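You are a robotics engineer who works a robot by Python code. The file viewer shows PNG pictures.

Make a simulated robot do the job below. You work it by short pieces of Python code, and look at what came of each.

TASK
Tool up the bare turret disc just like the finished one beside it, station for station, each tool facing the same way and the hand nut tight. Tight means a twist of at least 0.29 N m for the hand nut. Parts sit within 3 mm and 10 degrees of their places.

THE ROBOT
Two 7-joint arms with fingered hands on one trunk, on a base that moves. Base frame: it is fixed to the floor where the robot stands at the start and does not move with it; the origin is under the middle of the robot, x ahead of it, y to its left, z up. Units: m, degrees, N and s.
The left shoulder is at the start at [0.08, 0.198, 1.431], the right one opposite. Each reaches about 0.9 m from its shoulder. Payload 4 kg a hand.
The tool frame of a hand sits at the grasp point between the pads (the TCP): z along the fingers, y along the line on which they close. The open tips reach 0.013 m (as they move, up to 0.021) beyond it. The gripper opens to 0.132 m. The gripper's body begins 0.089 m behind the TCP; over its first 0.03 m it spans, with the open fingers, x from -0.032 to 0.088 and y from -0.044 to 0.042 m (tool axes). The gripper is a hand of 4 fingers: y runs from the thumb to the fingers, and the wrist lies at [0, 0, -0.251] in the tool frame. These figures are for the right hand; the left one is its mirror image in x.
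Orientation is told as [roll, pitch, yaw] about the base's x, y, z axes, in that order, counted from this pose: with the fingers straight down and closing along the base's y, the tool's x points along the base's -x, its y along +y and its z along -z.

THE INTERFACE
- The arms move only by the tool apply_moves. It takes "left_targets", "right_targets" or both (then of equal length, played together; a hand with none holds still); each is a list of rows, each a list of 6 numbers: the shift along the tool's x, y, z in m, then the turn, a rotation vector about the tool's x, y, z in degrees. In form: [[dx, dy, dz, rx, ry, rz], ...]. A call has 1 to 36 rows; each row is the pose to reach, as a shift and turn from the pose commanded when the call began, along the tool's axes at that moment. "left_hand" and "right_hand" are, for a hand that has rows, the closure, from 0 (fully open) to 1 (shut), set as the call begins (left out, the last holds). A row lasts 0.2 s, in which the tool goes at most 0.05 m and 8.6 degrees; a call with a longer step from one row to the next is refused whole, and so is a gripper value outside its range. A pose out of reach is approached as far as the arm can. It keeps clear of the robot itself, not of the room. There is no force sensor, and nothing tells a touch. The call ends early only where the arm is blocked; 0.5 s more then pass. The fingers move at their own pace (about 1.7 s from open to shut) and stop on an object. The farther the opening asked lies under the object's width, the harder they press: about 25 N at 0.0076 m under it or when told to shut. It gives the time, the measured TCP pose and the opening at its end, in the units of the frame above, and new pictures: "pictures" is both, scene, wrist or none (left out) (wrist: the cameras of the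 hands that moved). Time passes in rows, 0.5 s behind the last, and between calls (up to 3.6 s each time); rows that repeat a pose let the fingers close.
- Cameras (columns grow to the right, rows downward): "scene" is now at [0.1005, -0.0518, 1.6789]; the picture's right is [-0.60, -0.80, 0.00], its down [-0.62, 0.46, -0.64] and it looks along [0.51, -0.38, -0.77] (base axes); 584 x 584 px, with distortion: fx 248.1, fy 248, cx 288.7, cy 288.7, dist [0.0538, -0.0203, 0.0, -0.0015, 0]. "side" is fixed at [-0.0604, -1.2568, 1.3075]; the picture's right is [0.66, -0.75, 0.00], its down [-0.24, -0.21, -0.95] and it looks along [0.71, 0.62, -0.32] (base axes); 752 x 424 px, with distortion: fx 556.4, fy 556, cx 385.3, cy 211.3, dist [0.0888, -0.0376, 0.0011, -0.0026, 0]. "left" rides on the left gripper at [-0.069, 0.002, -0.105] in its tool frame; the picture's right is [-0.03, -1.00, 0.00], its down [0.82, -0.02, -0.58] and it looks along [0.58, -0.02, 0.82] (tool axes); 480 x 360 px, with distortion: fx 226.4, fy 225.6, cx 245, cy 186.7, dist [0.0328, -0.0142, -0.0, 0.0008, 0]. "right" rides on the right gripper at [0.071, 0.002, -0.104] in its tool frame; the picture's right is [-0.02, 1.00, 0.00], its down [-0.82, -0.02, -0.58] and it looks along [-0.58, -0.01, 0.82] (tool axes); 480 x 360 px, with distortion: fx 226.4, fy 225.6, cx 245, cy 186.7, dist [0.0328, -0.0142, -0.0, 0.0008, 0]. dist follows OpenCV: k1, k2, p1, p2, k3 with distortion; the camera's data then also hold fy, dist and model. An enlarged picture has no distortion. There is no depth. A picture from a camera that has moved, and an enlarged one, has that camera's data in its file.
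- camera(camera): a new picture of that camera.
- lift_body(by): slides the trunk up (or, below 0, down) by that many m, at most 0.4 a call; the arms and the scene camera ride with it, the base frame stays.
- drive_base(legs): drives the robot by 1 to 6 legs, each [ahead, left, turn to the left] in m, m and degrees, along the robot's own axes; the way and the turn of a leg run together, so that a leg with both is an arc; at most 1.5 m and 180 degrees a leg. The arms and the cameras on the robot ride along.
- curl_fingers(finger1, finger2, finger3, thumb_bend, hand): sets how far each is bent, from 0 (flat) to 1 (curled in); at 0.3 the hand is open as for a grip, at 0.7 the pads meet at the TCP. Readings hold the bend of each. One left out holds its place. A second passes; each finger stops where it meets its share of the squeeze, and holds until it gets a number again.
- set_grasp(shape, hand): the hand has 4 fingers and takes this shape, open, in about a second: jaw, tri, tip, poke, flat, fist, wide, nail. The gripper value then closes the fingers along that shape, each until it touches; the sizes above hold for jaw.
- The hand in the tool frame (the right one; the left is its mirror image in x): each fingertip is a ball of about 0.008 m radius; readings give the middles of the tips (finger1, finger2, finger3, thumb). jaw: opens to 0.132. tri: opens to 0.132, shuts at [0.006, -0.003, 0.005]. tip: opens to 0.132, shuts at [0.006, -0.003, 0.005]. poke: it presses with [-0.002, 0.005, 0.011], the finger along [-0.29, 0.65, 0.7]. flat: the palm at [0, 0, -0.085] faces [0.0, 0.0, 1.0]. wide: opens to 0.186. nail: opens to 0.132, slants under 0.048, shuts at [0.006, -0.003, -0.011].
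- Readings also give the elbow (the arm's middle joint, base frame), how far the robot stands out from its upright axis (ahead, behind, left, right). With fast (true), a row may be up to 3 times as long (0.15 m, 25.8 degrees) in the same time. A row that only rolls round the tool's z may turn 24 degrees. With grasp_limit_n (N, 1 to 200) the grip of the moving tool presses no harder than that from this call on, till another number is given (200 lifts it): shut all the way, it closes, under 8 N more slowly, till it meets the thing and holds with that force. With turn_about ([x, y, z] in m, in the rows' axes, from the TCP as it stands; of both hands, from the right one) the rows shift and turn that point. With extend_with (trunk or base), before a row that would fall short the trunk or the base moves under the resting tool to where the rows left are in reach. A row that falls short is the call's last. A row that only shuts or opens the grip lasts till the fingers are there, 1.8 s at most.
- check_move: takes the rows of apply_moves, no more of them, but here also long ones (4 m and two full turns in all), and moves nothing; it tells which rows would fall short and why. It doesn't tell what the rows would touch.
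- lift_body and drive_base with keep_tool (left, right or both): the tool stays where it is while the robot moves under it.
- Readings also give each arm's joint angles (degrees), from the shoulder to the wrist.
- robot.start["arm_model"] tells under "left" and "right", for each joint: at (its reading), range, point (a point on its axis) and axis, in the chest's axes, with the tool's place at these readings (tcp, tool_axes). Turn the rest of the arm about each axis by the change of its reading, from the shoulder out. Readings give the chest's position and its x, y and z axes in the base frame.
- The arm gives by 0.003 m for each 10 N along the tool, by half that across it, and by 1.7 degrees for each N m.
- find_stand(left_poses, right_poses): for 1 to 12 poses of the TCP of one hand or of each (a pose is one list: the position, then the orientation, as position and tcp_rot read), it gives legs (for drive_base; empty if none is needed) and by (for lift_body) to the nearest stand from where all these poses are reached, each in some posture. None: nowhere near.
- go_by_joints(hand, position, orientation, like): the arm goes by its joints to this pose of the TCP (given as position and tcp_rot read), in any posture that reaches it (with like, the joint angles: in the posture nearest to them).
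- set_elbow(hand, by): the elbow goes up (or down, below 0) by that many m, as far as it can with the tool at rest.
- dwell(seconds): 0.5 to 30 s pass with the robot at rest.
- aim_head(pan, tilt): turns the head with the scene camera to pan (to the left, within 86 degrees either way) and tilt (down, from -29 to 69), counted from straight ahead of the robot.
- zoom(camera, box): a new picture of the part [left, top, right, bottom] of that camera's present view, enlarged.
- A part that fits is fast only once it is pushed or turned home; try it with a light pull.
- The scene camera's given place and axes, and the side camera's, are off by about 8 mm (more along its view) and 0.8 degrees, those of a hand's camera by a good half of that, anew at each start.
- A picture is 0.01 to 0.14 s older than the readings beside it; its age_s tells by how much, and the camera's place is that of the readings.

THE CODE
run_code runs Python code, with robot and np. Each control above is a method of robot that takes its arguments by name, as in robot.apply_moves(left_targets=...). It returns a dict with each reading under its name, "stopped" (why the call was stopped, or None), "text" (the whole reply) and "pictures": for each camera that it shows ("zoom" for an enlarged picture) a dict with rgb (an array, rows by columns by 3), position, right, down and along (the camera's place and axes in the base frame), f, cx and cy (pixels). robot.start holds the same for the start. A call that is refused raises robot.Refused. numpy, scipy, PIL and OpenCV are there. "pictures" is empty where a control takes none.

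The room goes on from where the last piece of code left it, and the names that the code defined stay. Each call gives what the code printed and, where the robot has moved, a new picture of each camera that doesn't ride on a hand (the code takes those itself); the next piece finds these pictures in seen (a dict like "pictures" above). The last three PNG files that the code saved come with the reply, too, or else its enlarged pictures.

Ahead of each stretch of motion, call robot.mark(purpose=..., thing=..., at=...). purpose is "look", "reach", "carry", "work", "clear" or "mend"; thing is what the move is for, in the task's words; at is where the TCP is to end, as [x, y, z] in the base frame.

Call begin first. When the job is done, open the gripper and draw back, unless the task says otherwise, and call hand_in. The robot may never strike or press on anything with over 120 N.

Request:
begin()

```text
The code runs in /workdir/runs/start0.
time: 0.0
left_position: [0.6342, -0.043, 1.0919]
left_tcp_rot: [0.1, 0.0, 0.1]
left_finger_gap: 0.1321
left_shape: jaw
left_bend: [0.3, 0.3, 0.3, 0.3]
left_fingertips: [[-0.0181, 0.0747, 0.005], [0.0177, 0.0739, 0.0056], [0.0174, -0.0736, 0.0045], [-0.0173, -0.0737, 0.0052]]
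left_joint angles: [-23.5, 56.9, 0.5, 51.9, 125.6, 140.5, -120.9]
left_elbow: [0.3557, 0.0772, 1.2808]
right_position: [0.2916, -0.3554, 0.9863]
right_tcp_rot: [-0.1, 0.0, 0.1]
right_finger_gap: 0.1319
right_shape: jaw
right_bend: [0.3, 0.3, 0.3, 0.3]
right_fingertips: [[0.0176, 0.074, 0.0051], [-0.018, 0.0746, 0.0052], [-0.0183, -0.0747, 0.0055], [0.0181, -0.0744, 0.0055]]
right_joint angles: [36.8, -42.2, 57.4, 97.7, 60.5, -148.3, -66.4]
right_elbow: [0.0526, -0.1772, 1.1536]
trunk travel left (down, up): [-0.84, 0.0]
robot x, y, heading: [0.0011, 0.0023, 0.0]
stands out: [0.729, 0.275, 0.286, 0.438]
chest position: [0.0047, -0.0012, 1.43]
chest axes: [[1.0, 0.0, -0.0022], [0.0, 1.0, 0.001], [0.0022, -0.001, 1.0]]
head pan, tilt: [-36.8, 50.2]
at 0 s; pictures: scene, side
```

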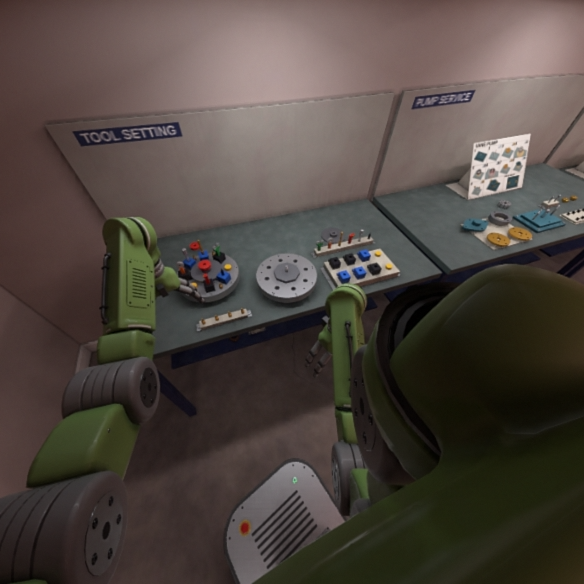

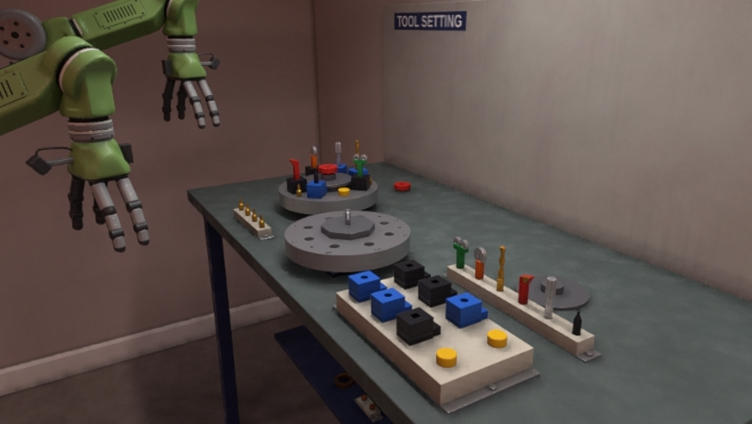

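```python
from PIL import Image
import json
print(robot.start.keys())
print(json.dumps(robot.start['arm_model'], default=lambda o: np.array(o).tolist()))
def save(p,name):
    Image.fromarray(np.array(p['rgb']).astype(np.uint8)).save(name)
def Z(cam,box,name=None):
    r=robot.zoom(camera=cam,box=box)
    p=r['pictures']['zoom']
    if name: save(p,name)
    return p
z1=Z('side',[265,125,425,235],'z1.png')
z2=Z('side',[320,220,620,420],'z2.png')
z3=Z('scene',[160,220,260,320],'z3.png')
for z in (z1,z2,z3): print({k:(v if k!='rgb' else v.shape) for k,v in z.items()})
```

```text
dict_keys(['stopped', 'text', 'time', 'left_position', 'left_tcp_rot', 'left_finger_gap', 'left_shape', 'left_bend', 'left_fingertips', 'left_joint angles', 'left_elbow', 'right_position', 'right_tcp_rot', 'right_finger_gap', 'right_shape', 'right_bend', 'right_fingertips', 'right_joint angles', 'right_elbow', 'trunk travel left (down, up)', 'robot x, y, heading', 'stands out', 'chest position', 'chest axes', 'head pan, tilt', 'pictures', 'arm_model'])
{"left": {"at": [-23.48, 56.91, 0.47, 51.86, 125.64, 140.51, -120.86], "range": [[-107.0, 107.0], [-66.0, 124.0], [-26.0, 95.0], [2.0, 147.0], [-164.0, 164.0], [-164.0, 164.0], [-172.0, 172.0]], "point": [[0.0767, 0.1991, 0.1002], [0.0769, 0.199, 0.0001], [0.2061, 0.1428, -0.0912], [0.3538, 0.0786, -0.1511], [0.4492, 0.0372, -0.1527], [0.6288, -0.0408, -0.0838], [0.629, -0.0409, -0.1538]], "axis": [[-0.0022, 0.001, 1.0], [-0.3984, -0.9172, 0.0], [-0.3984, -0.9172, 0.0], [-0.3984, -0.9172, 0.0], [-0.8652, 0.3759, -0.3318], [-0.4458, 0.7439, 0.4979], [-0.0033, 0.0011, 1.0]], "slides": [false, false, false, false, false, false, false], "tcp": [0.6296, -0.0411, -0.3352], "tool_axes": [[-1.0, 0.0001, -0.0033], [0.0001, 1.0, -0.0011], [0.0033, -0.0011, -1.0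]]}, "right": {"at": [36.83, -42.17, 57.4, 97.69, 60.47, -148.35, -66.39], "range": [[-107.0, 107.0], [-66.0, 124.0], [-26.0, 95.0], [2.0, 147.0], [-164.0, 164.0], [-164.0, 164.0], [-172.0, 172.0]], "point": [[0.0767, -0.196, 0.1006], [0.0769, -0.1961, 0.0005], [-0.0131, -0.1286, -0.1242], [0.0504, -0.1761, -0.2766], [0.1336, -0.2384, -0.2715], [0.2864, -0.3528, -0.1903], [0.2866, -0.353, -0.2603]], "axis": [[0.0022, -0.001, -1.0], [-0.5994, -0.8005, -0.0005], [-0.5994, -0.8005, -0.0005], [-0.5994, -0.8005, -0.0005], [0.7364, -0.5517, 0.3917], [0.3489, -0.7941, -0.4976], [0.0035, -0.0017, -1.0]], "slides": [false, false, false, false, false, false, false], "tcp": [0.2872, -0.3533, -0.4416], "tool_axes": [[-1.0, -0.0005, -0.0035], [-0.0004, 1.0, -0.0017], [0.0035, -0.0017, -1.0]]}}
{'position': array([-0.0604, -1.2568,  1.3075]), 'right': array([ 0.6574, -0.7535,  0.    ]), 'down': array([-0.2404, -0.2097, -0.9478]), 'along': array([ 0.7142,  0.6231, -0.319 ]), 'f': 2128.8, 'cx': 528.7, 'cy': 329.9, 'age_s': 0.036, 'rgb': (421, 752, 3)}
{'position': array([-0.0604, -1.2568,  1.3075]), 'right': array([ 0.6574, -0.7535,  0.    ]), 'down': array([-0.2404, -0.2097, -0.9478]), 'along': array([ 0.7142,  0.6231, -0.319 ]), 'f': 1184.8, 'cx': 198.2, 'cy': -18.1, 'age_s': 0.036, 'rgb': (421, 752, 3)}
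{'position': array([ 0.1005, -0.0518,  1.6789]), 'right': array([-5.997e-01, -8.002e-01,  5.000e-04]), 'down': array([-0.6164,  0.4615, -0.638 ]), 'along': array([ 0.5103, -0.3829, -0.77  ]), 'f': 1454.3, 'cx': 747.1, 'cy': 400.7, 'age_s': 0.014, 'rgb': (584, 584, 3)}
at 0 s; pictures: z1.png, z2.png, z3.png
```

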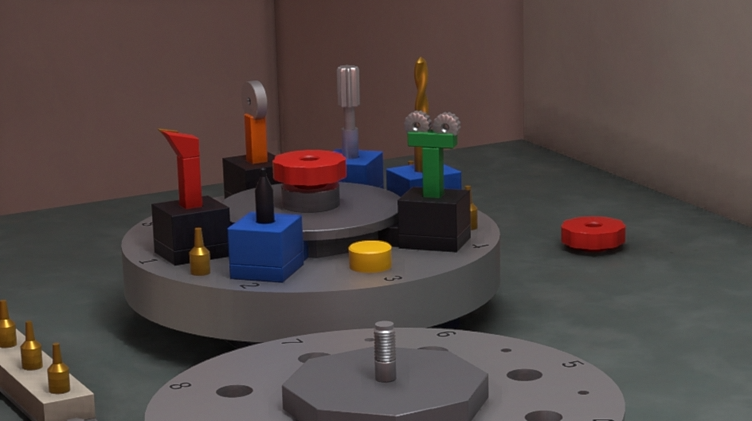

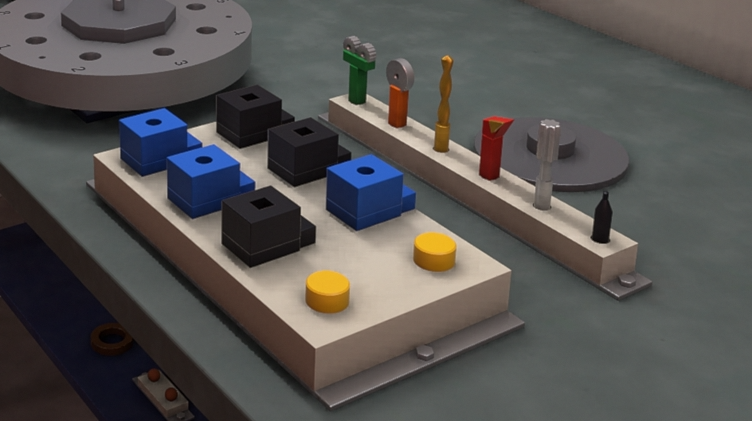

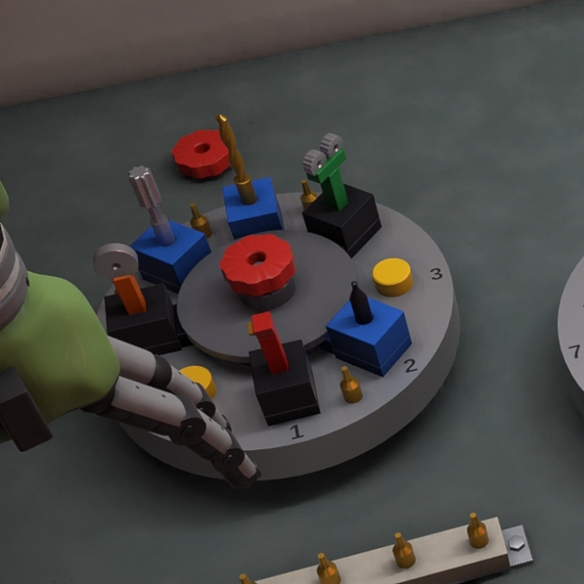

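```python
z4=Z('scene',[245,235,335,325],'z1.png')
z5=Z('scene',[310,215,405,310],'z2.png')
z6=Z('scene',[170,230,260,340],'z3.png')
```

```text
at 0 s; pictures: z1.png, z2.png, z3.png
```

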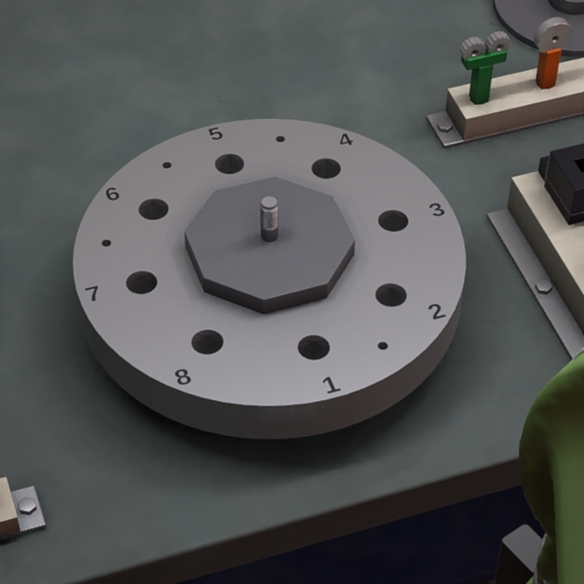

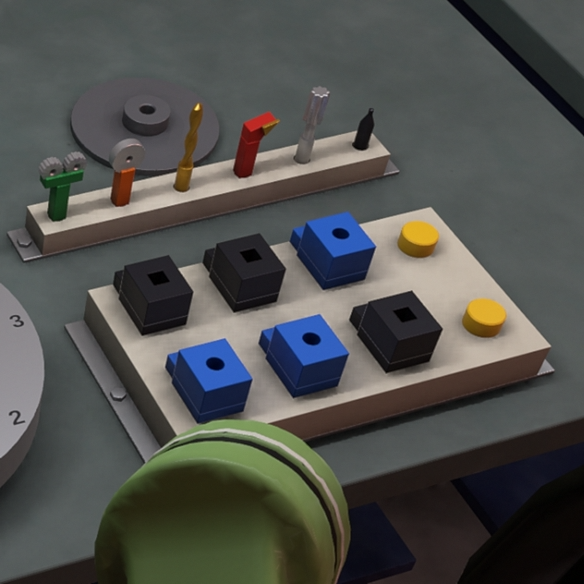

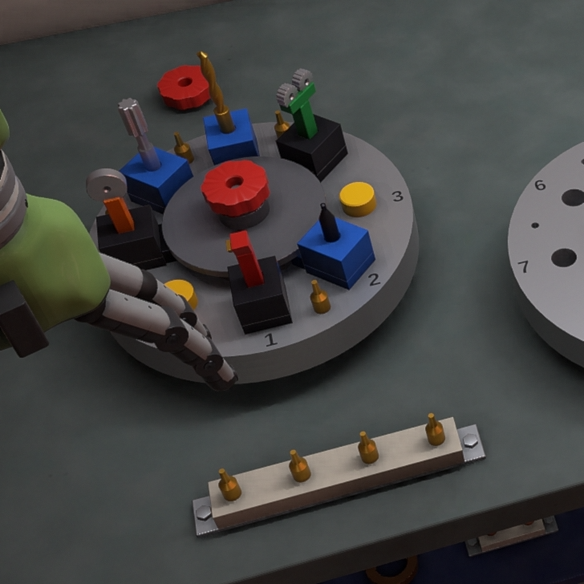

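```python
L0=robot.camera(camera='left')['pictures']['left']; save(L0,'z1.png')
R0=robot.camera(camera='right')['pictures']['right']; save(R0,'z2.png')
for z in (L0,R0): print({k:(v if k!='rgb' else v.shape) for k,v in z.items()})
print(robot.start['text'])
```

```text
{'position': array([ 0.7035, -0.0415,  1.1965]), 'right': array([ 0.0253, -0.9997, -0.0015]), 'down': array([-0.8154, -0.0215,  0.5785]), 'along': array([-0.5784, -0.0134, -0.8156]), 'f': 226.4, 'cx': 245.0, 'cy': 186.7, 'fy': 225.6, 'dist': array([ 0.0328, -0.0142, -0.    ,  0.0008,  0.    ]), 'model': 'radial', 'age_s': 0.042, 'rgb': (360, 480, 3)}
{'position': array([ 0.2197, -0.3535,  1.0901]), 'right': array([ 0.026 ,  0.9997, -0.0013]), 'down': array([ 0.8163, -0.0205,  0.5773]), 'along': array([ 0.577 , -0.0161, -0.8165]), 'f': 226.4, 'cx': 245.0, 'cy': 186.7, 'fy': 225.6, 'dist': array([ 0.0328, -0.0142, -0.    ,  0.0008,  0.    ]), 'model': 'radial', 'age_s': 0.029, 'rgb': (360, 480, 3)}
time: 0.0
left_position: [0.6342, -0.043, 1.0919]
left_tcp_rot: [0.1, 0.0, 0.1]
left_finger_gap: 0.1321
left_shape: jaw
left_bend: [0.3, 0.3, 0.3, 0.3]
left_fingertips: [[-0.0181, 0.0747, 0.005], [0.0177, 0.0739, 0.0056], [0.0174, -0.0736, 0.0045], [-0.0173, -0.0737, 0.0052]]
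left_joint angles: [-23.5, 56.9, 0.5, 51.9, 125.6, 140.5, -120.9]
left_elbow: [0.3557, 0.0772, 1.2808]
right_position: [0.2916, -0.3554, 0.9863]
right_tcp_rot: [-0.1, 0.0, 0.1]
right_finger_gap: 0.1319
right_shape: jaw
right_bend: [0.3, 0.3, 0.3, 0.3]
right_fingertips: [[0.0176, 0.074, 0.0051], [-0.018, 0.0746, 0.0052], [-0.0183, -0.0747, 0.0055], [0.0181, -0.0744, 0.0055]]
right_joint angles: [36.8, -42.2, 57.4, 97.7, 60.5, -148.3, -66.4]
right_elbow: [0.0526, -0.1772, 1.1536]
trunk travel left (down, up): [-0.84, 0.0]
robot x, y, heading: [0.0011, 0.0023, 0.0]
stands out: [0.729, 0.275, 0.286, 0.438]
chest position: [0.0047, -0.0012, 1.43]
chest axes: [[1.0, 0.0, -0.0022], [0.0, 1.0, 0.001], [0.0022, -0.001, 1.0]]
head pan, tilt: [-36.8, 50.2]
at 0 s; pictures: z1.png, z2.png
```

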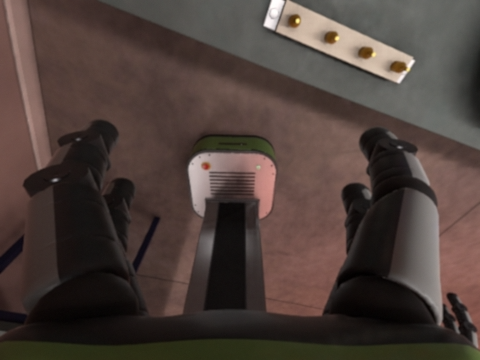

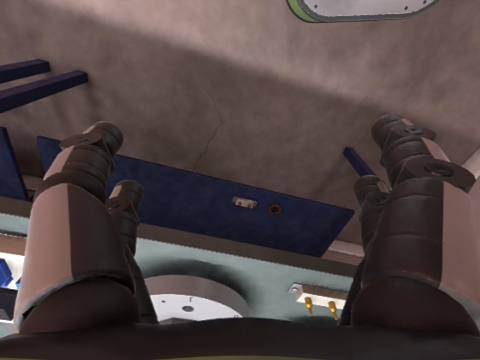

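```python
import cv2, pickle
S0=robot.start['pictures']['scene']; D0=robot.start['pictures']['side']
def ray(p,u,v):
    f=p['f']; fy=p.get('fy',f)
    if 'dist' in p and p['dist'] is not None:
        K=np.array([[f,0,p['cx']],[0,fy,p['cy']],[0,0,1.]])
        x,y=cv2.undistortPointsIter(np.array([[[u,v]]],float),K,np.array(p['dist'],float),None,None,(3,50,1e-9))[0,0]
    else:
        x=(u-p['cx'])/f; y=(v-p['cy'])/fy
    d=np.array(p['along'])+x*np.array(p['right'])+y*np.array(p['down'])
    return np.array(p['position'],float), d/np.linalg.norm(d)
def proj(p,X):
    X=np.atleast_2d(np.array(X,float))-np.array(p['position'])
    x=X@np.array(p['right']); y=X@np.array(p['down']); z=X@np.array(p['along'])
    x=x/z;y=y/z
    f=p['f']; fy=p.get('fy',f)
    if 'dist' in p and p['dist'] is not None:
        k1,k2,p1,p2,k3=p['dist']; r2=x*x+y*y; s=1+k1*r2+k2*r2*r2+k3*r2**3
        x,y=x*s+2*p1*x*y+p2*(r2+2*x*x), y*s+p1*(r2+2*y*y)+2*p2*x*y
    return np.stack([x*f+p['cx'],y*fy+p['cy']],1)
def tri(obs):
    A=np.zeros((3,3));b=np.zeros(3);rs=[]
    for p,u,v in obs:
        o,d=ray(p,u,v);M=np.eye(3)-np.outer(d,d);A+=M;b+=M@o;rs.append((o,M))
    X=np.linalg.solve(A,b)
    return X,[round(float(np.linalg.norm(M@(X-o))),4) for o,M in rs]
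def onz(p,u,v,z):
    o,d=ray(p,u,v); return o+d*(z-o[2])/d[2]
np.set_printoptions(precision=4,suppress=True,linewidth=150)
print(tri([(z4,269,201),(z1,385,324)]))
print(tri([(z3,257,258),(z1,310,157)]))
print(tri([(z3,202,148),(z1,593,224)]))
print(tri([(z5,418,234),(z2,435,244)]))
print(tri([(z5,484,311),(z2,327,283)]))
print(tri([(z5,147,109),(z2,552,127)]))
print(tri([(z4,390,294),(z2,91,56)]))
print(tri([(z4,393,220),(z2,166,51)]))
a=Z('side',[275,130,385,215],'z1.png')
b=Z('side',[275,195,420,280],'z2.png')
c=Z('side',[440,225,600,345],'z3.png')
```

```text
(array([ 0.6983, -0.4878,  0.9436]), [0.0059, 0.0059])
(array([ 0.9004, -0.2169,  0.9534]), [0.0053, 0.0053])
(array([ 1.1555, -0.2573,  0.8593]), [0.0053, 0.0053])
(array([ 0.5576, -0.9191,  0.886 ]), [0.0082, 0.0082])
(array([ 0.473 , -0.8916,  0.8861]), [0.0078, 0.0078])
(array([ 0.8141, -0.8817,  0.8654]), [0.0099, 0.0099])
(array([ 0.6208, -0.5276,  0.8976]), [0.0067, 0.0067])
(array([ 0.672 , -0.5722,  0.8979]), [0.0075, 0.0075])
at 0 s; pictures: z1.png, z2.png, z3.png
```

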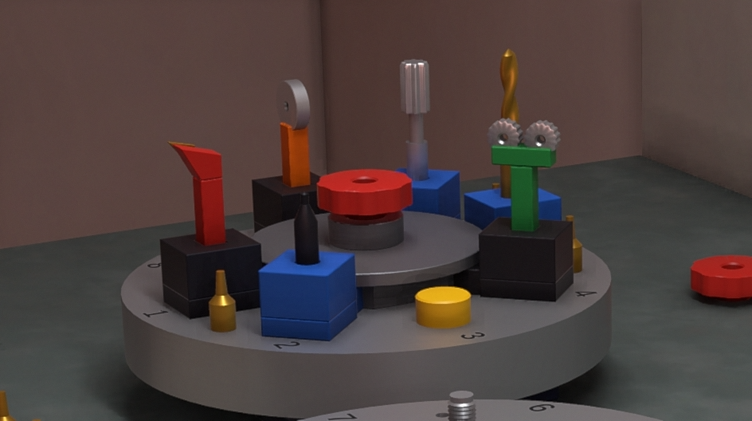

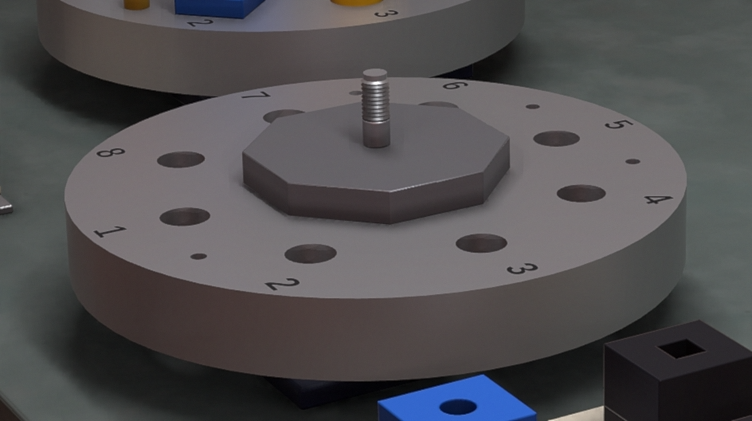

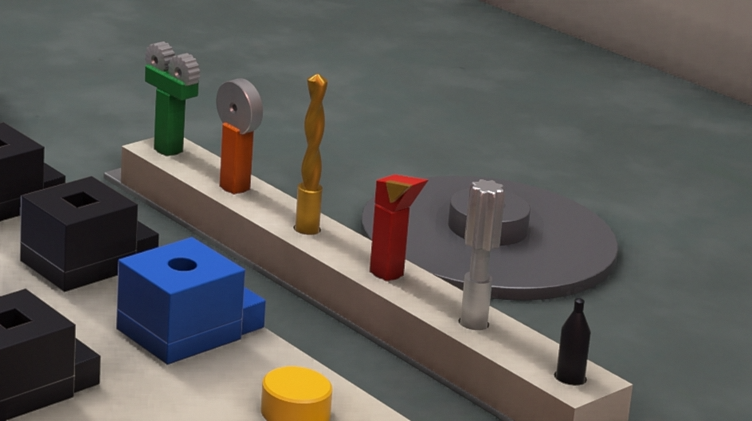

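```python
print('edge', [onz(S0,u,v,0.85) for u,v in [(155,354),(250,327),(320,307),(442,274)]])
print('edge side', [onz(D0,u,v,0.85) for u,v in [(188,192),(300,302),(425,422)]])
print('back', [onz(S0,u,v,0.85) for u,v in [(160,237),(370,199)]])
for n,(u,v) in dict(n1=(224,470),n4=(432,413)).items(): print(n,onz(z6,u,v,0.893))
for n,(u,v) in dict(k=(62,165),o=(127,150),d=(197,104),r=(258,118),re=(319,92),p=(371,109)).items(): pass
print(tri([(z5,197,104),(c,318,74)]),tri([(z5,319,92),(c,487,186)]),tri([(z5,371,109),(c,579,301)]))
print(tri([(z5,215,363),(z2,154,122)]),tri([(z5,312,339),(z2,204,159)]),tri([(z5,405,314),(z2,262,204)]))
print(tri([(z5,158,278),(z2,250,97)]),tri([(z5,251,255),(z2,304,131)]),tri([(z5,341,233),(z2,366,170)]))
a1=Z('side',[170,180,470,424],'z1.png')
a2=Z('scene',[130,280,400,550],'z2.png')
a3=Z('right',[0,100,480,360],'z3.png')
```

```text
edge [array([0.6925, 0.0898, 0.85  ]), array([ 0.586 , -0.2307,  0.85  ]), array([ 0.4954, -0.5081,  0.85  ]), array([ 0.3054, -1.0671,  0.85  ])]
edge side [array([0.7262, 0.1716, 0.85  ]), array([ 0.4961, -0.5756,  0.85  ]), array([ 0.3952, -0.9231,  0.85  ])]
back [array([ 1.3227, -0.1417,  0.85  ]), array([ 0.9214, -1.2885,  0.85  ])]
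n1 [ 0.6977 -0.0994  0.893 ]
n4 [ 0.6527 -0.241   0.893 ]
(array([ 0.7214, -0.8311,  0.9475]), [0.0072, 0.0072]) (array([ 0.6868, -0.935 ,  0.9331]), [0.0075, 0.0075]) (array([ 0.6693, -0.9873,  0.903 ]), [0.0074, 0.0074])
(array([ 0.5419, -0.6792,  0.9069]), [0.0072, 0.0072]) (array([ 0.518 , -0.7504,  0.9075]), [0.008, 0.008]) (array([ 0.4951, -0.822 ,  0.9071]), [0.0077, 0.0077])
(array([ 0.6269, -0.7066,  0.9071]), [0.0073, 0.0073]) (array([ 0.6031, -0.7781,  0.9079]), [0.0074, 0.0074]) (array([ 0.5797, -0.8493,  0.9083]), [0.0078, 0.0078])
at 0 s; pictures: z1.png, z2.png, z3.png
```

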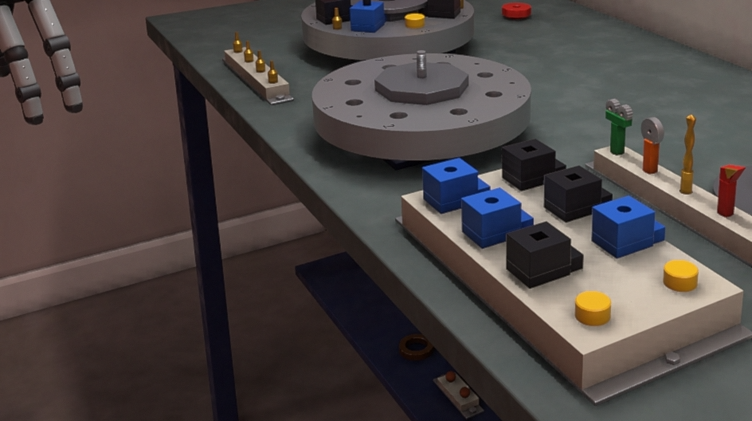

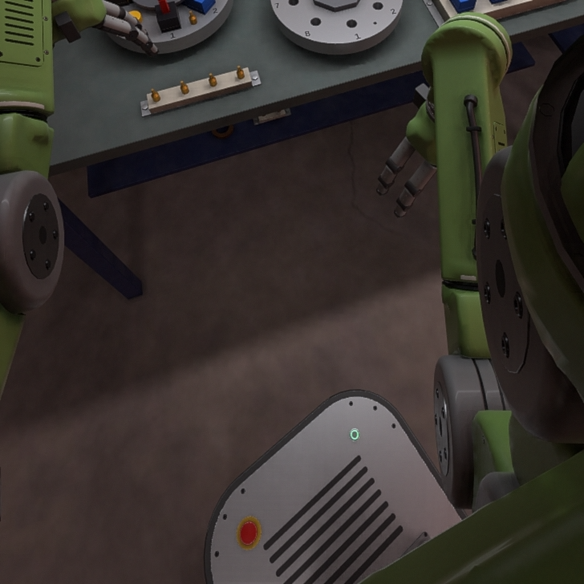

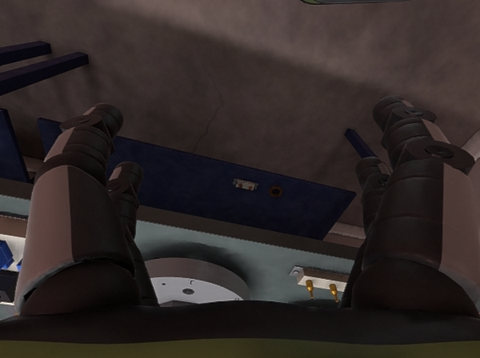

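```python
from scipy.spatial.transform import Rotation as Rot
th=np.radians(-18.5); nA=np.array([np.cos(th),np.sin(th),0]); nB=np.array([-np.sin(th),np.cos(th),0])
def ab(X): X=np.array(X); return np.array([X@nA,X@nB,X[2]])
def xy(a,b,z): return a*nA+b*nB+np.array([0,0,z])
X,e=tri([(a1,296,267),(a2,90,196),(a3,327,238)]); print('shelf corner',X,e,ab(X))
X,e=tri([(a1,296,267),(a2,90,196),(a3,355,190)]); print('shelf corner',X,e,ab(X))
X,e=tri([(a1,416,347),(a2,222,130),(a3,277,191)]); print('ring',X,e,ab(X))
print('leg',ab(onz(a2,136,296,0)), ab(onz(a3,350,130,0)), ab(onz(a3,85,58,0)))
print('base', [onz(a2,u,v,0.25) for u,v in [(350,390),(207,540),(280,447)]])
for h,p in [('right',[[*xy(0.73,-0.47,0.9),0,0,0],[*xy(1.05,-0.578,0.87),0,0,-18],[*xy(0.947,-0.724,0.95),0,0,-18],[*xy(0.816,-0.15,0.92),0,0,0]])]:
    r=robot.find_stand(right_poses=p,left_poses=[[*xy(1.177,0.122,0.86),0,0,90],[*xy(0.695,-0.02,0.89),0,0,90],[*xy(0.816,-0.24,0.95),0,0,90]])
    print(r['text'])
    r=robot.find_stand(right_poses=p,left_poses=[[*xy(0.695,0.127,0.89),0,0,90],[*xy(0.816,-0.24,0.95),0,0,90]])
    print(r['text'])
# reach of right arm relative to the body as it stands
def Rtool(rpy): return Rot.from_euler('xyz',rpy,degrees=True).as_matrix()@np.diag([-1.,1,-1])
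Rr=Rtool(robot.start['right_tcp_rot']); Pr=np.array(robot.start['right_position'])
for tgt in [(0.20,-0.2,0.9),(0.25,-0.2,0.9),(0.3,-0.2,0.9),(0.3,-0.2,1.05),(0.6,-0.2,0.9),(0.66,-0.2,0.9),(0.70,-0.2,0.9),(0.3,0.2,0.9),(0.3,0.35,0.9)]:
    d=Rr.T@(np.array(tgt)-Pr)
    r=robot.check_move(right_targets=[[*d,0,0,0]]); print(tgt,r['text'])
```

```text
shelf corner [0.9167 0.0337 0.4261] [0.0618, 0.0982, 0.1289] [0.8586 0.3228 0.4261]
shelf corner [0.9473 0.1362 0.2853] [0.0179, 0.0025, 0.0201] [0.8551 0.4298 0.2853]
ring [ 0.9136 -0.2339  0.2983] [0.0126, 0.0067, 0.0064] [0.9406 0.0681 0.2983]
leg [0.6654 0.4106 0.    ] [0.6641 0.4034 0.    ] [ 0.7002 -0.8802  0.    ]
base [array([ 0.2039, -0.1537,  0.25  ]), array([0.1778, 0.2098, 0.25  ]), array([0.2126, 0.0223, 0.25  ])]
legs: [[0.525, -0.3, 0.0], [0.0, 0.0, -15.0]]
by: -0.1
legs: [[0.45, -0.375, 0.0]]
by: -0.1
(0.2, -0.2, 0.9) right hand would fall short: row 1 (row 1: the arm would meet the robot's body; short by 0.108 m and 0.0 degrees; another posture of the arm reaches the last pose; with extend_with the robot looks for a place from which the rows are in reach)
right fingertips at the last pose, as now bent (base frame): [[0.181, -0.125, 0.896], [0.217, -0.125, 0.896], [0.217, -0.273, 0.896], [0.181, -0.273, 0.896]]
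(0.25, -0.2, 0.9) right hand would fall short: row 1 (row 1: the arm would meet the robot's body; short by 0.067 m and 0.0 degrees; another posture of the arm reaches the last pose; with extend_with the robot looks for a place from which the rows are in reach)
right fingertips at the last pose, as now bent (base frame): [[0.231, -0.125, 0.896], [0.267, -0.125, 0.896], [0.267, -0.273, 0.896], [0.231, -0.273, 0.896]]
(0.3, -0.2, 0.9) every row is in reach
right fingertips at the last pose, as now bent (base frame): [[0.281, -0.125, 0.896], [0.317, -0.125, 0.896], [0.317, -0.273, 0.896], [0.281, -0.273, 0.896]]
(0.3, -0.2, 1.05) right hand would fall short: row 1 (row 1: the arm would meet the robot's body; short by 0.113 m and 0.0 degrees; another posture of the arm reaches the last pose; with extend_with the robot looks for a place from which the rows are in reach)
right fingertips at the last pose, as now bent (base frame): [[0.281, -0.125, 1.046], [0.317, -0.125, 1.046], [0.317, -0.273, 1.046], [0.281, -0.273, 1.046]]
(0.6, -0.2, 0.9) every row is in reach
right fingertips at the last pose, as now bent (base frame): [[0.581, -0.125, 0.896], [0.617, -0.125, 0.896], [0.617, -0.273, 0.897], [0.581, -0.273, 0.896]]
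(0.66, -0.2, 0.9) every row is in reach
right fingertips at the last pose, as now bent (base frame): [[0.641, -0.125, 0.896], [0.677, -0.125, 0.896], [0.677, -0.273, 0.897], [0.641, -0.273, 0.897]]
(0.7, -0.2, 0.9) right hand would fall short: row 1 (row 1: the arm is stretched; short by 0.034 m and 0.0 degrees; the last pose is in reach with the trunk moved by -0.1 m; with extend_with the robot looks for a place from which the rows are in reach)
right fingertips at the last pose, as now bent (base frame): [[0.681, -0.125, 0.896], [0.717, -0.125, 0.896], [0.717, -0.273, 0.897], [0.681, -0.273, 0.897]]
(0.3, 0.2, 0.9) every row is in reach
right fingertips at the last pose, as now bent (base frame): [[0.282, 0.275, 0.897], [0.318, 0.275, 0.897], [0.318, 0.127, 0.897], [0.282, 0.127, 0.897]]
(0.3, 0.35, 0.9) right hand would fall short: row 1 (row 1: the arm would meet the other arm; short by 0.018 m and 0.0 degrees; the last pose is in reach with the trunk moved by -0.1 m; with extend_with the robot looks for a place from which the rows are in reach)
right fingertips at the last pose, as now bent (base frame): [[0.282, 0.425, 0.897], [0.318, 0.425, 0.897], [0.318, 0.277, 0.897], [0.282, 0.277, 0.897]]
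at 0 s; pictures: scene, side
```

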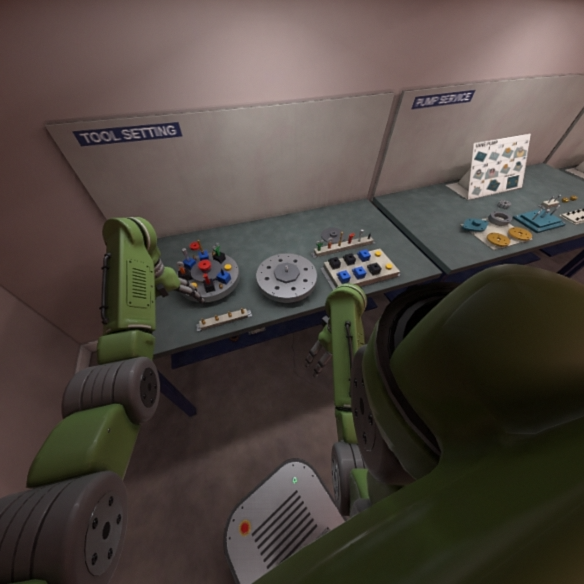

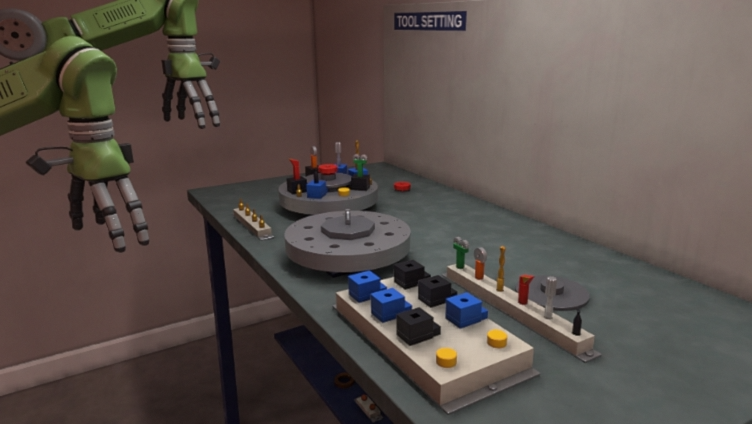

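```python
import time
def code(t):
    if 'every row' in t: return '.'
    if 'stretched' in t: return 's'
    if "robot's body" in t: return 'B'
    if 'other arm' in t: return 'o'
    return '?'
t0=time.time()
ys=np.arange(0.2,-0.61,-0.1)
odd=set()
for z in (0.9,1.02):
    print('z',z, ys)
    for x in np.arange(0.7,0.2,-0.05):
        s=''
        for y in ys:
            d=Rr.T@(np.array([x,y,z])-Pr); d0=Rr.T@(np.array([0.42,-0.3,0.98])-Pr)
            t=robot.check_move(right_targets=[[*d0,0,0,0],[*d,0,0,0]])['text']; cc=code(t); s+=' '+cc
            if cc=='?': odd.add(t[:200])
        print('%.2f'%x,s)
print(time.time()-t0); print(list(odd)[:4])
```

```text
z 0.9 [ 0.2  0.1  0.  -0.1 -0.2 -0.3 -0.4 -0.5 -0.6]
0.70  o o o o s s s s s
0.65  o o o o . . s s s
0.60  o o o o . . . s s
0.55  o . . . . . . . s
0.50  o . . . . . . . .
0.45  . . . . . . . . .
0.40  . . . . . . . . .
0.35  . . . . . . . . .
0.30  o . . . . . . . .
0.25  . . . . . . . . .
z 1.02 [ 0.2  0.1  0.  -0.1 -0.2 -0.3 -0.4 -0.5 -0.6]
0.70  o o o o . . s s s
0.65  o o o o . . . s s
0.60  o o o o . . . . s
0.55  o o o . . . . . .
0.50  o o o . . . . . .
0.45  o o o . . . . . .
0.40  o o o . . . . . .
0.35  o o o . . . . . .
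0.30  o o o . . B . . .
0.25  o o . . B B . . .
59.453367710113525
[]
at 0 s; pictures: scene, side
```

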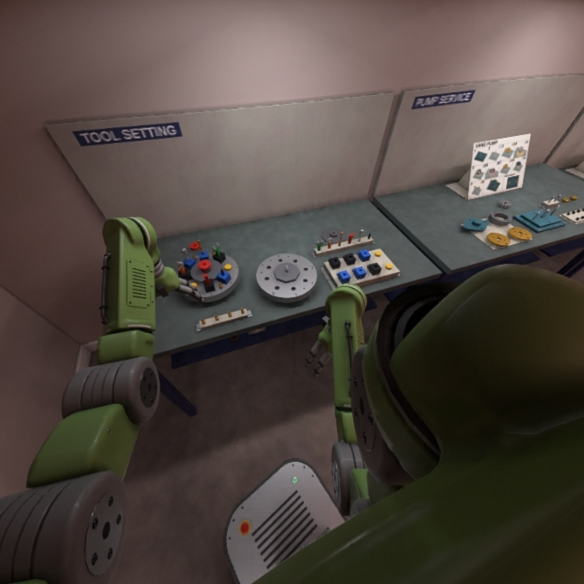

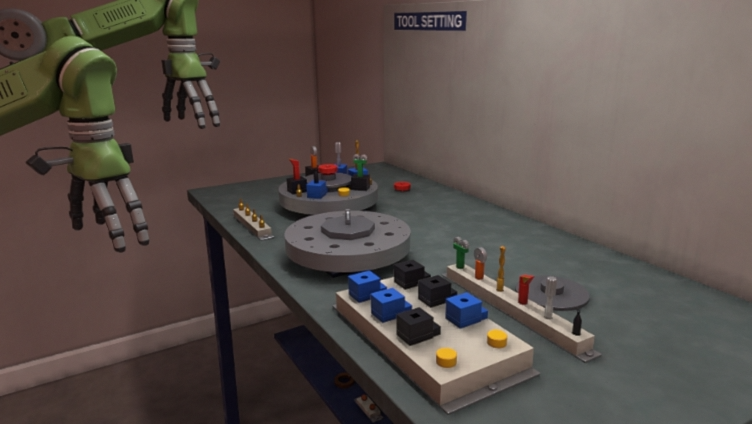

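```python
def zoom_at(cam,full,X,mag=6.0):
    H,W=full['rgb'].shape[:2]
    u,v=proj(full,X)[0]; w=W/mag/2; h=H/mag/2
    u=min(max(u,w),W-w); v=min(max(v,h),H-h)
    return Z(cam,[int(round(u-w)),int(round(v-h)),int(round(u+w)),int(round(v+h))])
store={}
spots=dict(bare=xy(0.816,-0.241,0.9),fin=xy(0.93,0.08,0.94),tray=xy(0.775,-0.53,0.9),tray2=xy(0.775,-0.64,0.9),rack=xy(0.96,-0.52,0.91),rack2=xy(0.96,-0.66,0.9),noz=xy(0.694,0.05,0.88),nut=xy(1.177,0.122,0.86))
for k,X in spots.items():
    store['S0_'+k]=zoom_at('scene',S0,X)
    store['D_'+k]=zoom_at('side',D0,X)
save(store['D_tray'],'z1.png'); save(store['D_noz'],'z2.png'); save(store['D_rack'],'z3.png')
```

```text
at 0 s; pictures: z1.png, z2.png, z3.png
```

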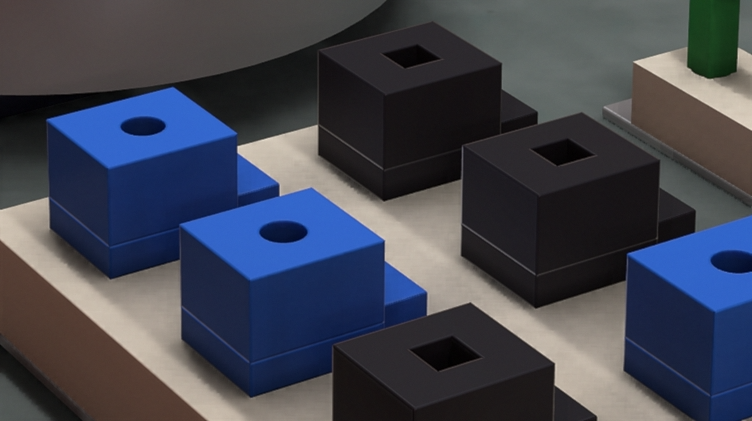

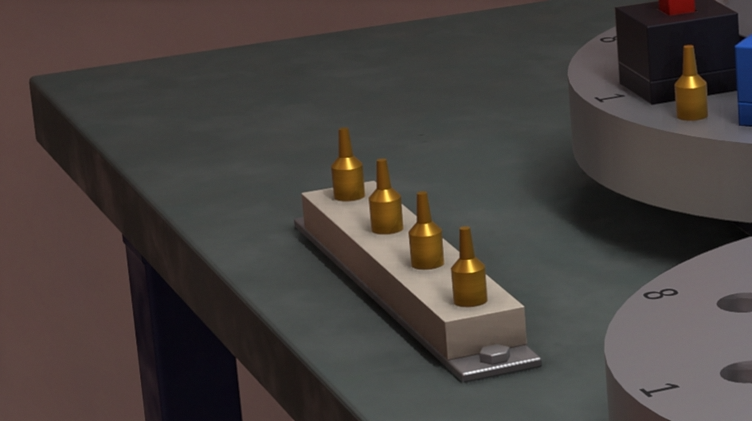

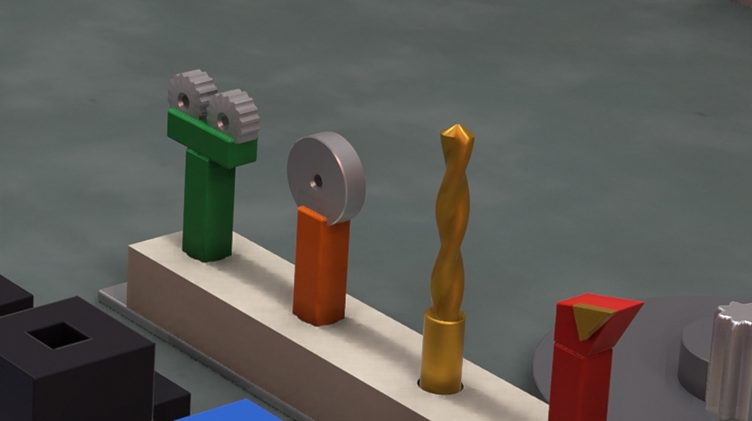

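```python
def leg_to(cur,tgt):
    x,y,h=cur; X,Y,Hh=tgt; t=np.radians(Hh-h); c,s=np.cos(np.radians(h)),np.sin(np.radians(h))
    d=np.array([c*(X-x)+s*(Y-y),-s*(X-x)+c*(Y-y)])
    V=np.eye(2) if abs(t)<1e-6 else np.array([[np.sin(t),-(1-np.cos(t))],[1-np.cos(t),np.sin(t)]])/t
    v=np.linalg.solve(V,d); return [float(v[0]),float(v[1]),float(Hh-h)]
M1=xy(0.40,-0.33,0)
lg=leg_to(robot.start['robot x, y, heading'],[M1[0],M1[1],-18.5]); print(lg)
robot.mark(purpose='reach',thing='bare turret disc',at=[float(v) for v in xy(0.69,-0.685,0.986)])
r=robot.drive_base(legs=[lg]); print(r['text'])
r=robot.aim_head(pan=0,tilt=55); print(r['text'])
last=r
```

```text
[0.34252348624511064, -0.39416273732064544, -18.5]
time: 3.2
left_position: [0.86, -0.6787, 1.0931]
left_tcp_rot: [0.0, 0.0, -18.1]
left_finger_gap: 0.1321
left_shape: jaw
left_bend: [0.3, 0.3, 0.3, 0.3]
left_fingertips: [[-0.0181, 0.0747, 0.005], [0.0177, 0.0739, 0.0056], [0.0174, -0.0736, 0.0045], [-0.0173, -0.0737, 0.0052]]
left_joint angles: [-23.5, 56.9, 0.5, 51.8, 125.5, 140.6, -121.0]
left_elbow: [0.6323, -0.4793, 1.2785]
right_position: [0.4366, -0.8703, 0.9877]
right_tcp_rot: [-0.1, -0.1, -18.0]
right_finger_gap: 0.1319
right_shape: jaw
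right_bend: [0.3, 0.3, 0.3, 0.3]
right_fingertips: [[0.0176, 0.074, 0.0051], [-0.018, 0.0746, 0.0052], [-0.0183, -0.0747, 0.0055], [0.0181, -0.0744, 0.0055]]
right_joint angles: [36.8, -42.3, 57.6, 97.6, 60.6, -148.5, -66.3]
right_elbow: [0.2653, -0.6288, 1.1522]
trunk travel left (down, up): [-0.84, 0.0]
robot x, y, heading: [0.2672, -0.4416, -18.2]
stands out: [0.728, 0.275, 0.288, 0.436]
chest position: [0.2732, -0.4431, 1.4303]
chest axes: [[0.9505, -0.3107, -0.0009], [0.3107, 0.9505, -0.0006], [0.001, 0.0003, 1.0]]
head pan, tilt: [-36.8, 50.2]
time: 4.7
left_position: [0.8611, -0.6816, 1.0921]
left_tcp_rot: [0.1, 0.1, -18.1]
left_finger_gap: 0.1321
left_shape: jaw
left_bend: [0.3, 0.3, 0.3, 0.3]
left_fingertips: [[-0.0181, 0.0747, 0.005], [0.0177, 0.0739, 0.0056], [0.0174, -0.0736, 0.0045], [-0.0173, -0.0737, 0.0052]]
left_joint angles: [-23.5, 57.0, 0.4, 51.7, 125.6, 140.5, -120.9]
left_elbow: [0.6323, -0.4793, 1.2785]
right_position: [0.439, -0.8713, 0.9871]
right_tcp_rot: [0.0, 0.0, -18.0]
right_finger_gap: 0.1319
right_shape: jaw
right_bend: [0.3, 0.3, 0.3, 0.3]
right_fingertips: [[0.0176, 0.074, 0.0051], [-0.018, 0.0746, 0.0052], [-0.0183, -0.0747, 0.0055], [0.0181, -0.0744, 0.0055]]
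right_joint angles: [36.8, -42.2, 57.5, 97.6, 60.6, -148.4, -66.3]
right_elbow: [0.2673, -0.6287, 1.1554]
trunk travel left (down, up): [-0.84, 0.0]
robot x, y, heading: [0.2673, -0.4418, -18.2]
stands out: [0.729, 0.275, 0.286, 0.438]
chest position: [0.2728, -0.4459, 1.4305]
chest axes: [[0.9505, -0.3107, -0.002], [0.3107, 0.9505, 0.0009], [0.0017, -0.0015, 1.0]]
head pan, tilt: [-0.1, 55.1]
at 5 s; pictures: scene, side
```

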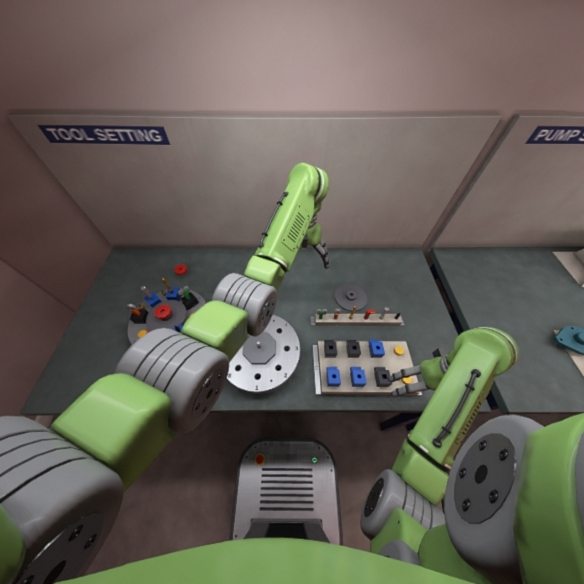

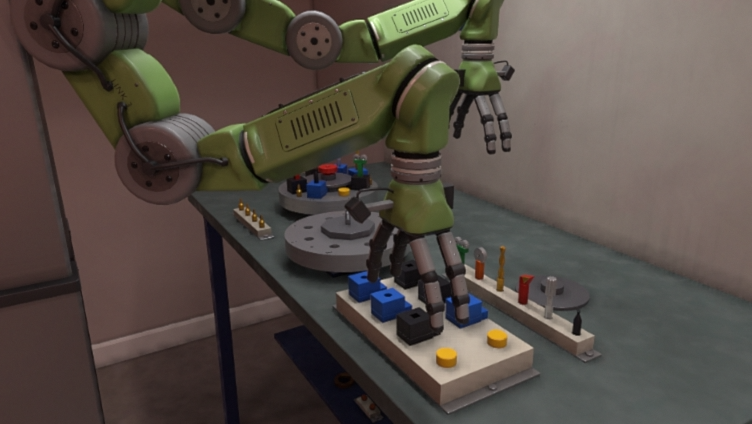

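```python
rr=robot.camera(camera='left'); print(rr['text'][:300]); L1=rr['pictures']['left']; save(L1,'z1.png')
R1=robot.camera(camera='right')['pictures']['right']; save(R1,'z2.png')
S1=robot.camera(camera='scene')['pictures']['scene']
for z in (L1,R1,S1,last['pictures']['scene']): print({k:(v if k!='rgb' else v.shape) for k,v in z.items() if k in('position','along','right','age_s')})
for k,X in spots.items():
    store['S1_'+k]=zoom_at('scene',S1,X)
save(store['S1_fin'],'z3.png')
```

```text
taken
{'position': array([ 0.927 , -0.7013,  1.1969]), 'right': array([-0.2875, -0.9577, -0.0038]), 'along': array([-0.5537,  0.1695, -0.8153]), 'age_s': 0.042}
{'position': array([ 0.3711, -0.848 ,  1.091 ]), 'right': array([0.3344, 0.9425, 0.0013]), 'along': array([ 0.5432, -0.1916, -0.8175]), 'age_s': 0.029}
{'position': array([ 0.3768, -0.4796,  1.6721]), 'right': array([-0.3116, -0.9502, -0.0009]), 'along': array([ 0.5425, -0.1771, -0.8211]), 'age_s': 0.014}
{'position': array([ 0.3768, -0.4796,  1.6721]), 'right': array([-0.3116, -0.9502, -0.0009]), 'along': array([ 0.5425, -0.1771, -0.8211]), 'age_s': 0.014}
at 5 s; pictures: z1.png, z2.png, z3.png
```

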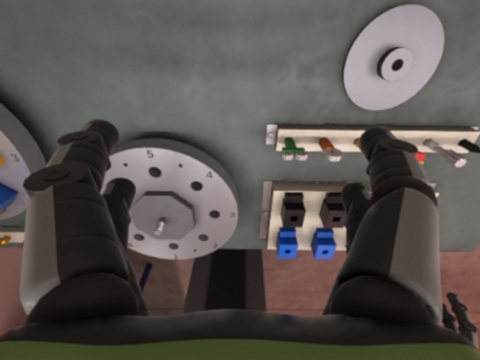

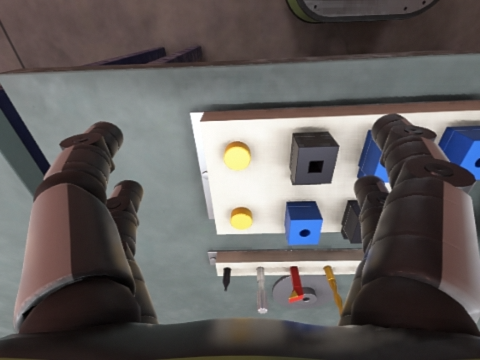

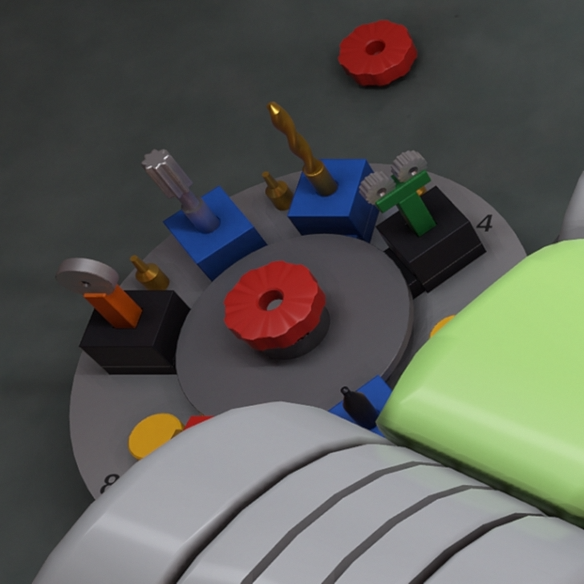

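```python
SIZE=dict(scene=(584,584),side=(752,424),left=(480,360),right=(480,360))
def mosaic(cam,box,mag,full=None):
    """sharp undistorted pinhole picture of a box of the camera's view"""
    if full is None: full=robot.camera(camera=cam)['pictures'][cam]
    W,H=SIZE[cam]; tw,thh=W/mag,H/mag
    l,t,r_,b_=box; l=max(l,0);t=max(t,0);r_=min(r_,W);b_=min(b_,H)
    nx=max(1,int(np.ceil((r_-l-tw)/(tw*0.92)))+1); ny=max(1,int(np.ceil((b_-t-thh)/(thh*0.92)))+1)
    xs=np.linspace(l,r_-tw,nx) if nx>1 else [min(max((l+r_-tw)/2,0),W-tw)]
    ys=np.linspace(t,b_-thh,ny) if ny>1 else [min(max((t+b_-thh)/2,0),H-thh)]
    tiles=[Z(cam,[int(round(x)),int(round(y)),int(round(x+tw)),int(round(y+thh))]) for y in ys for x in xs]
    F=float(np.mean([p['f'] for p in tiles]))
    x0=min((0-p['cx'])/p['f'] for p in tiles); x1=max((p['rgb'].shape[1]-1-p['cx'])/p['f'] for p in tiles)
    y0=min((0-p['cy'])/p['f'] for p in tiles); y1=max((p['rgb'].shape[0]-1-p['cy'])/p['f'] for p in tiles)
    cx,cy=-x0*F,-y0*F; w=int((x1-x0)*F)+1; h=int((y1-y0)*F)+1
    acc=np.zeros((h,w,3),np.float32); ws=np.zeros((h,w),np.float32)
    for p in tiles:
        s=F/p['f']; M=np.array([[s,0,cx-s*p['cx']],[0,s,cy-s*p['cy']]])
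        hh,ww=p['rgb'].shape[:2]
        wt=np.minimum.outer(np.minimum(np.arange(hh),np.arange(hh)[::-1]),np.minimum(np.arange(ww),np.arange(ww)[::-1])).astype(np.float32).clip(0,12)+1e-3
        wv=cv2.warpAffine(wt,M,(w,h),flags=cv2.INTER_LINEAR)
        acc+=cv2.warpAffine(p['rgb'].astype(np.float32),M,(w,h),flags=cv2.INTER_CUBIC,borderMode=cv2.BORDER_REPLICATE)*wv[...,None]; ws+=wv
    img=(acc/np.maximum(ws,1e-9)[...,None]).clip(0,255).astype(np.uint8)
    p=tiles[0]
    return dict(rgb=img,f=F,cx=cx,cy=cy,position=np.array(p['position']),right=np.array(p['right']),down=np.array(p['down']),along=np.array(p['along']),cam=cam)
t0=time.time()
mL1=mosaic('left',[90,0,480,270],3.5); save(mL1,'z1.png')
mR1=mosaic('right',[180,90,480,320],3.5); save(mR1,'z2.png')
mS1=mosaic('scene',[220,275,430,400],6); save(mS1,'z3.png')
print(time.time()-t0,[m['rgb'].shape for m in (mL1,mR1,mS1)])
```

```text
31.509021043777466 [(940, 1357, 3), (802, 1042, 3), (755, 1256, 3)]
at 5 s; pictures: z1.png, z2.png, z3.png
```

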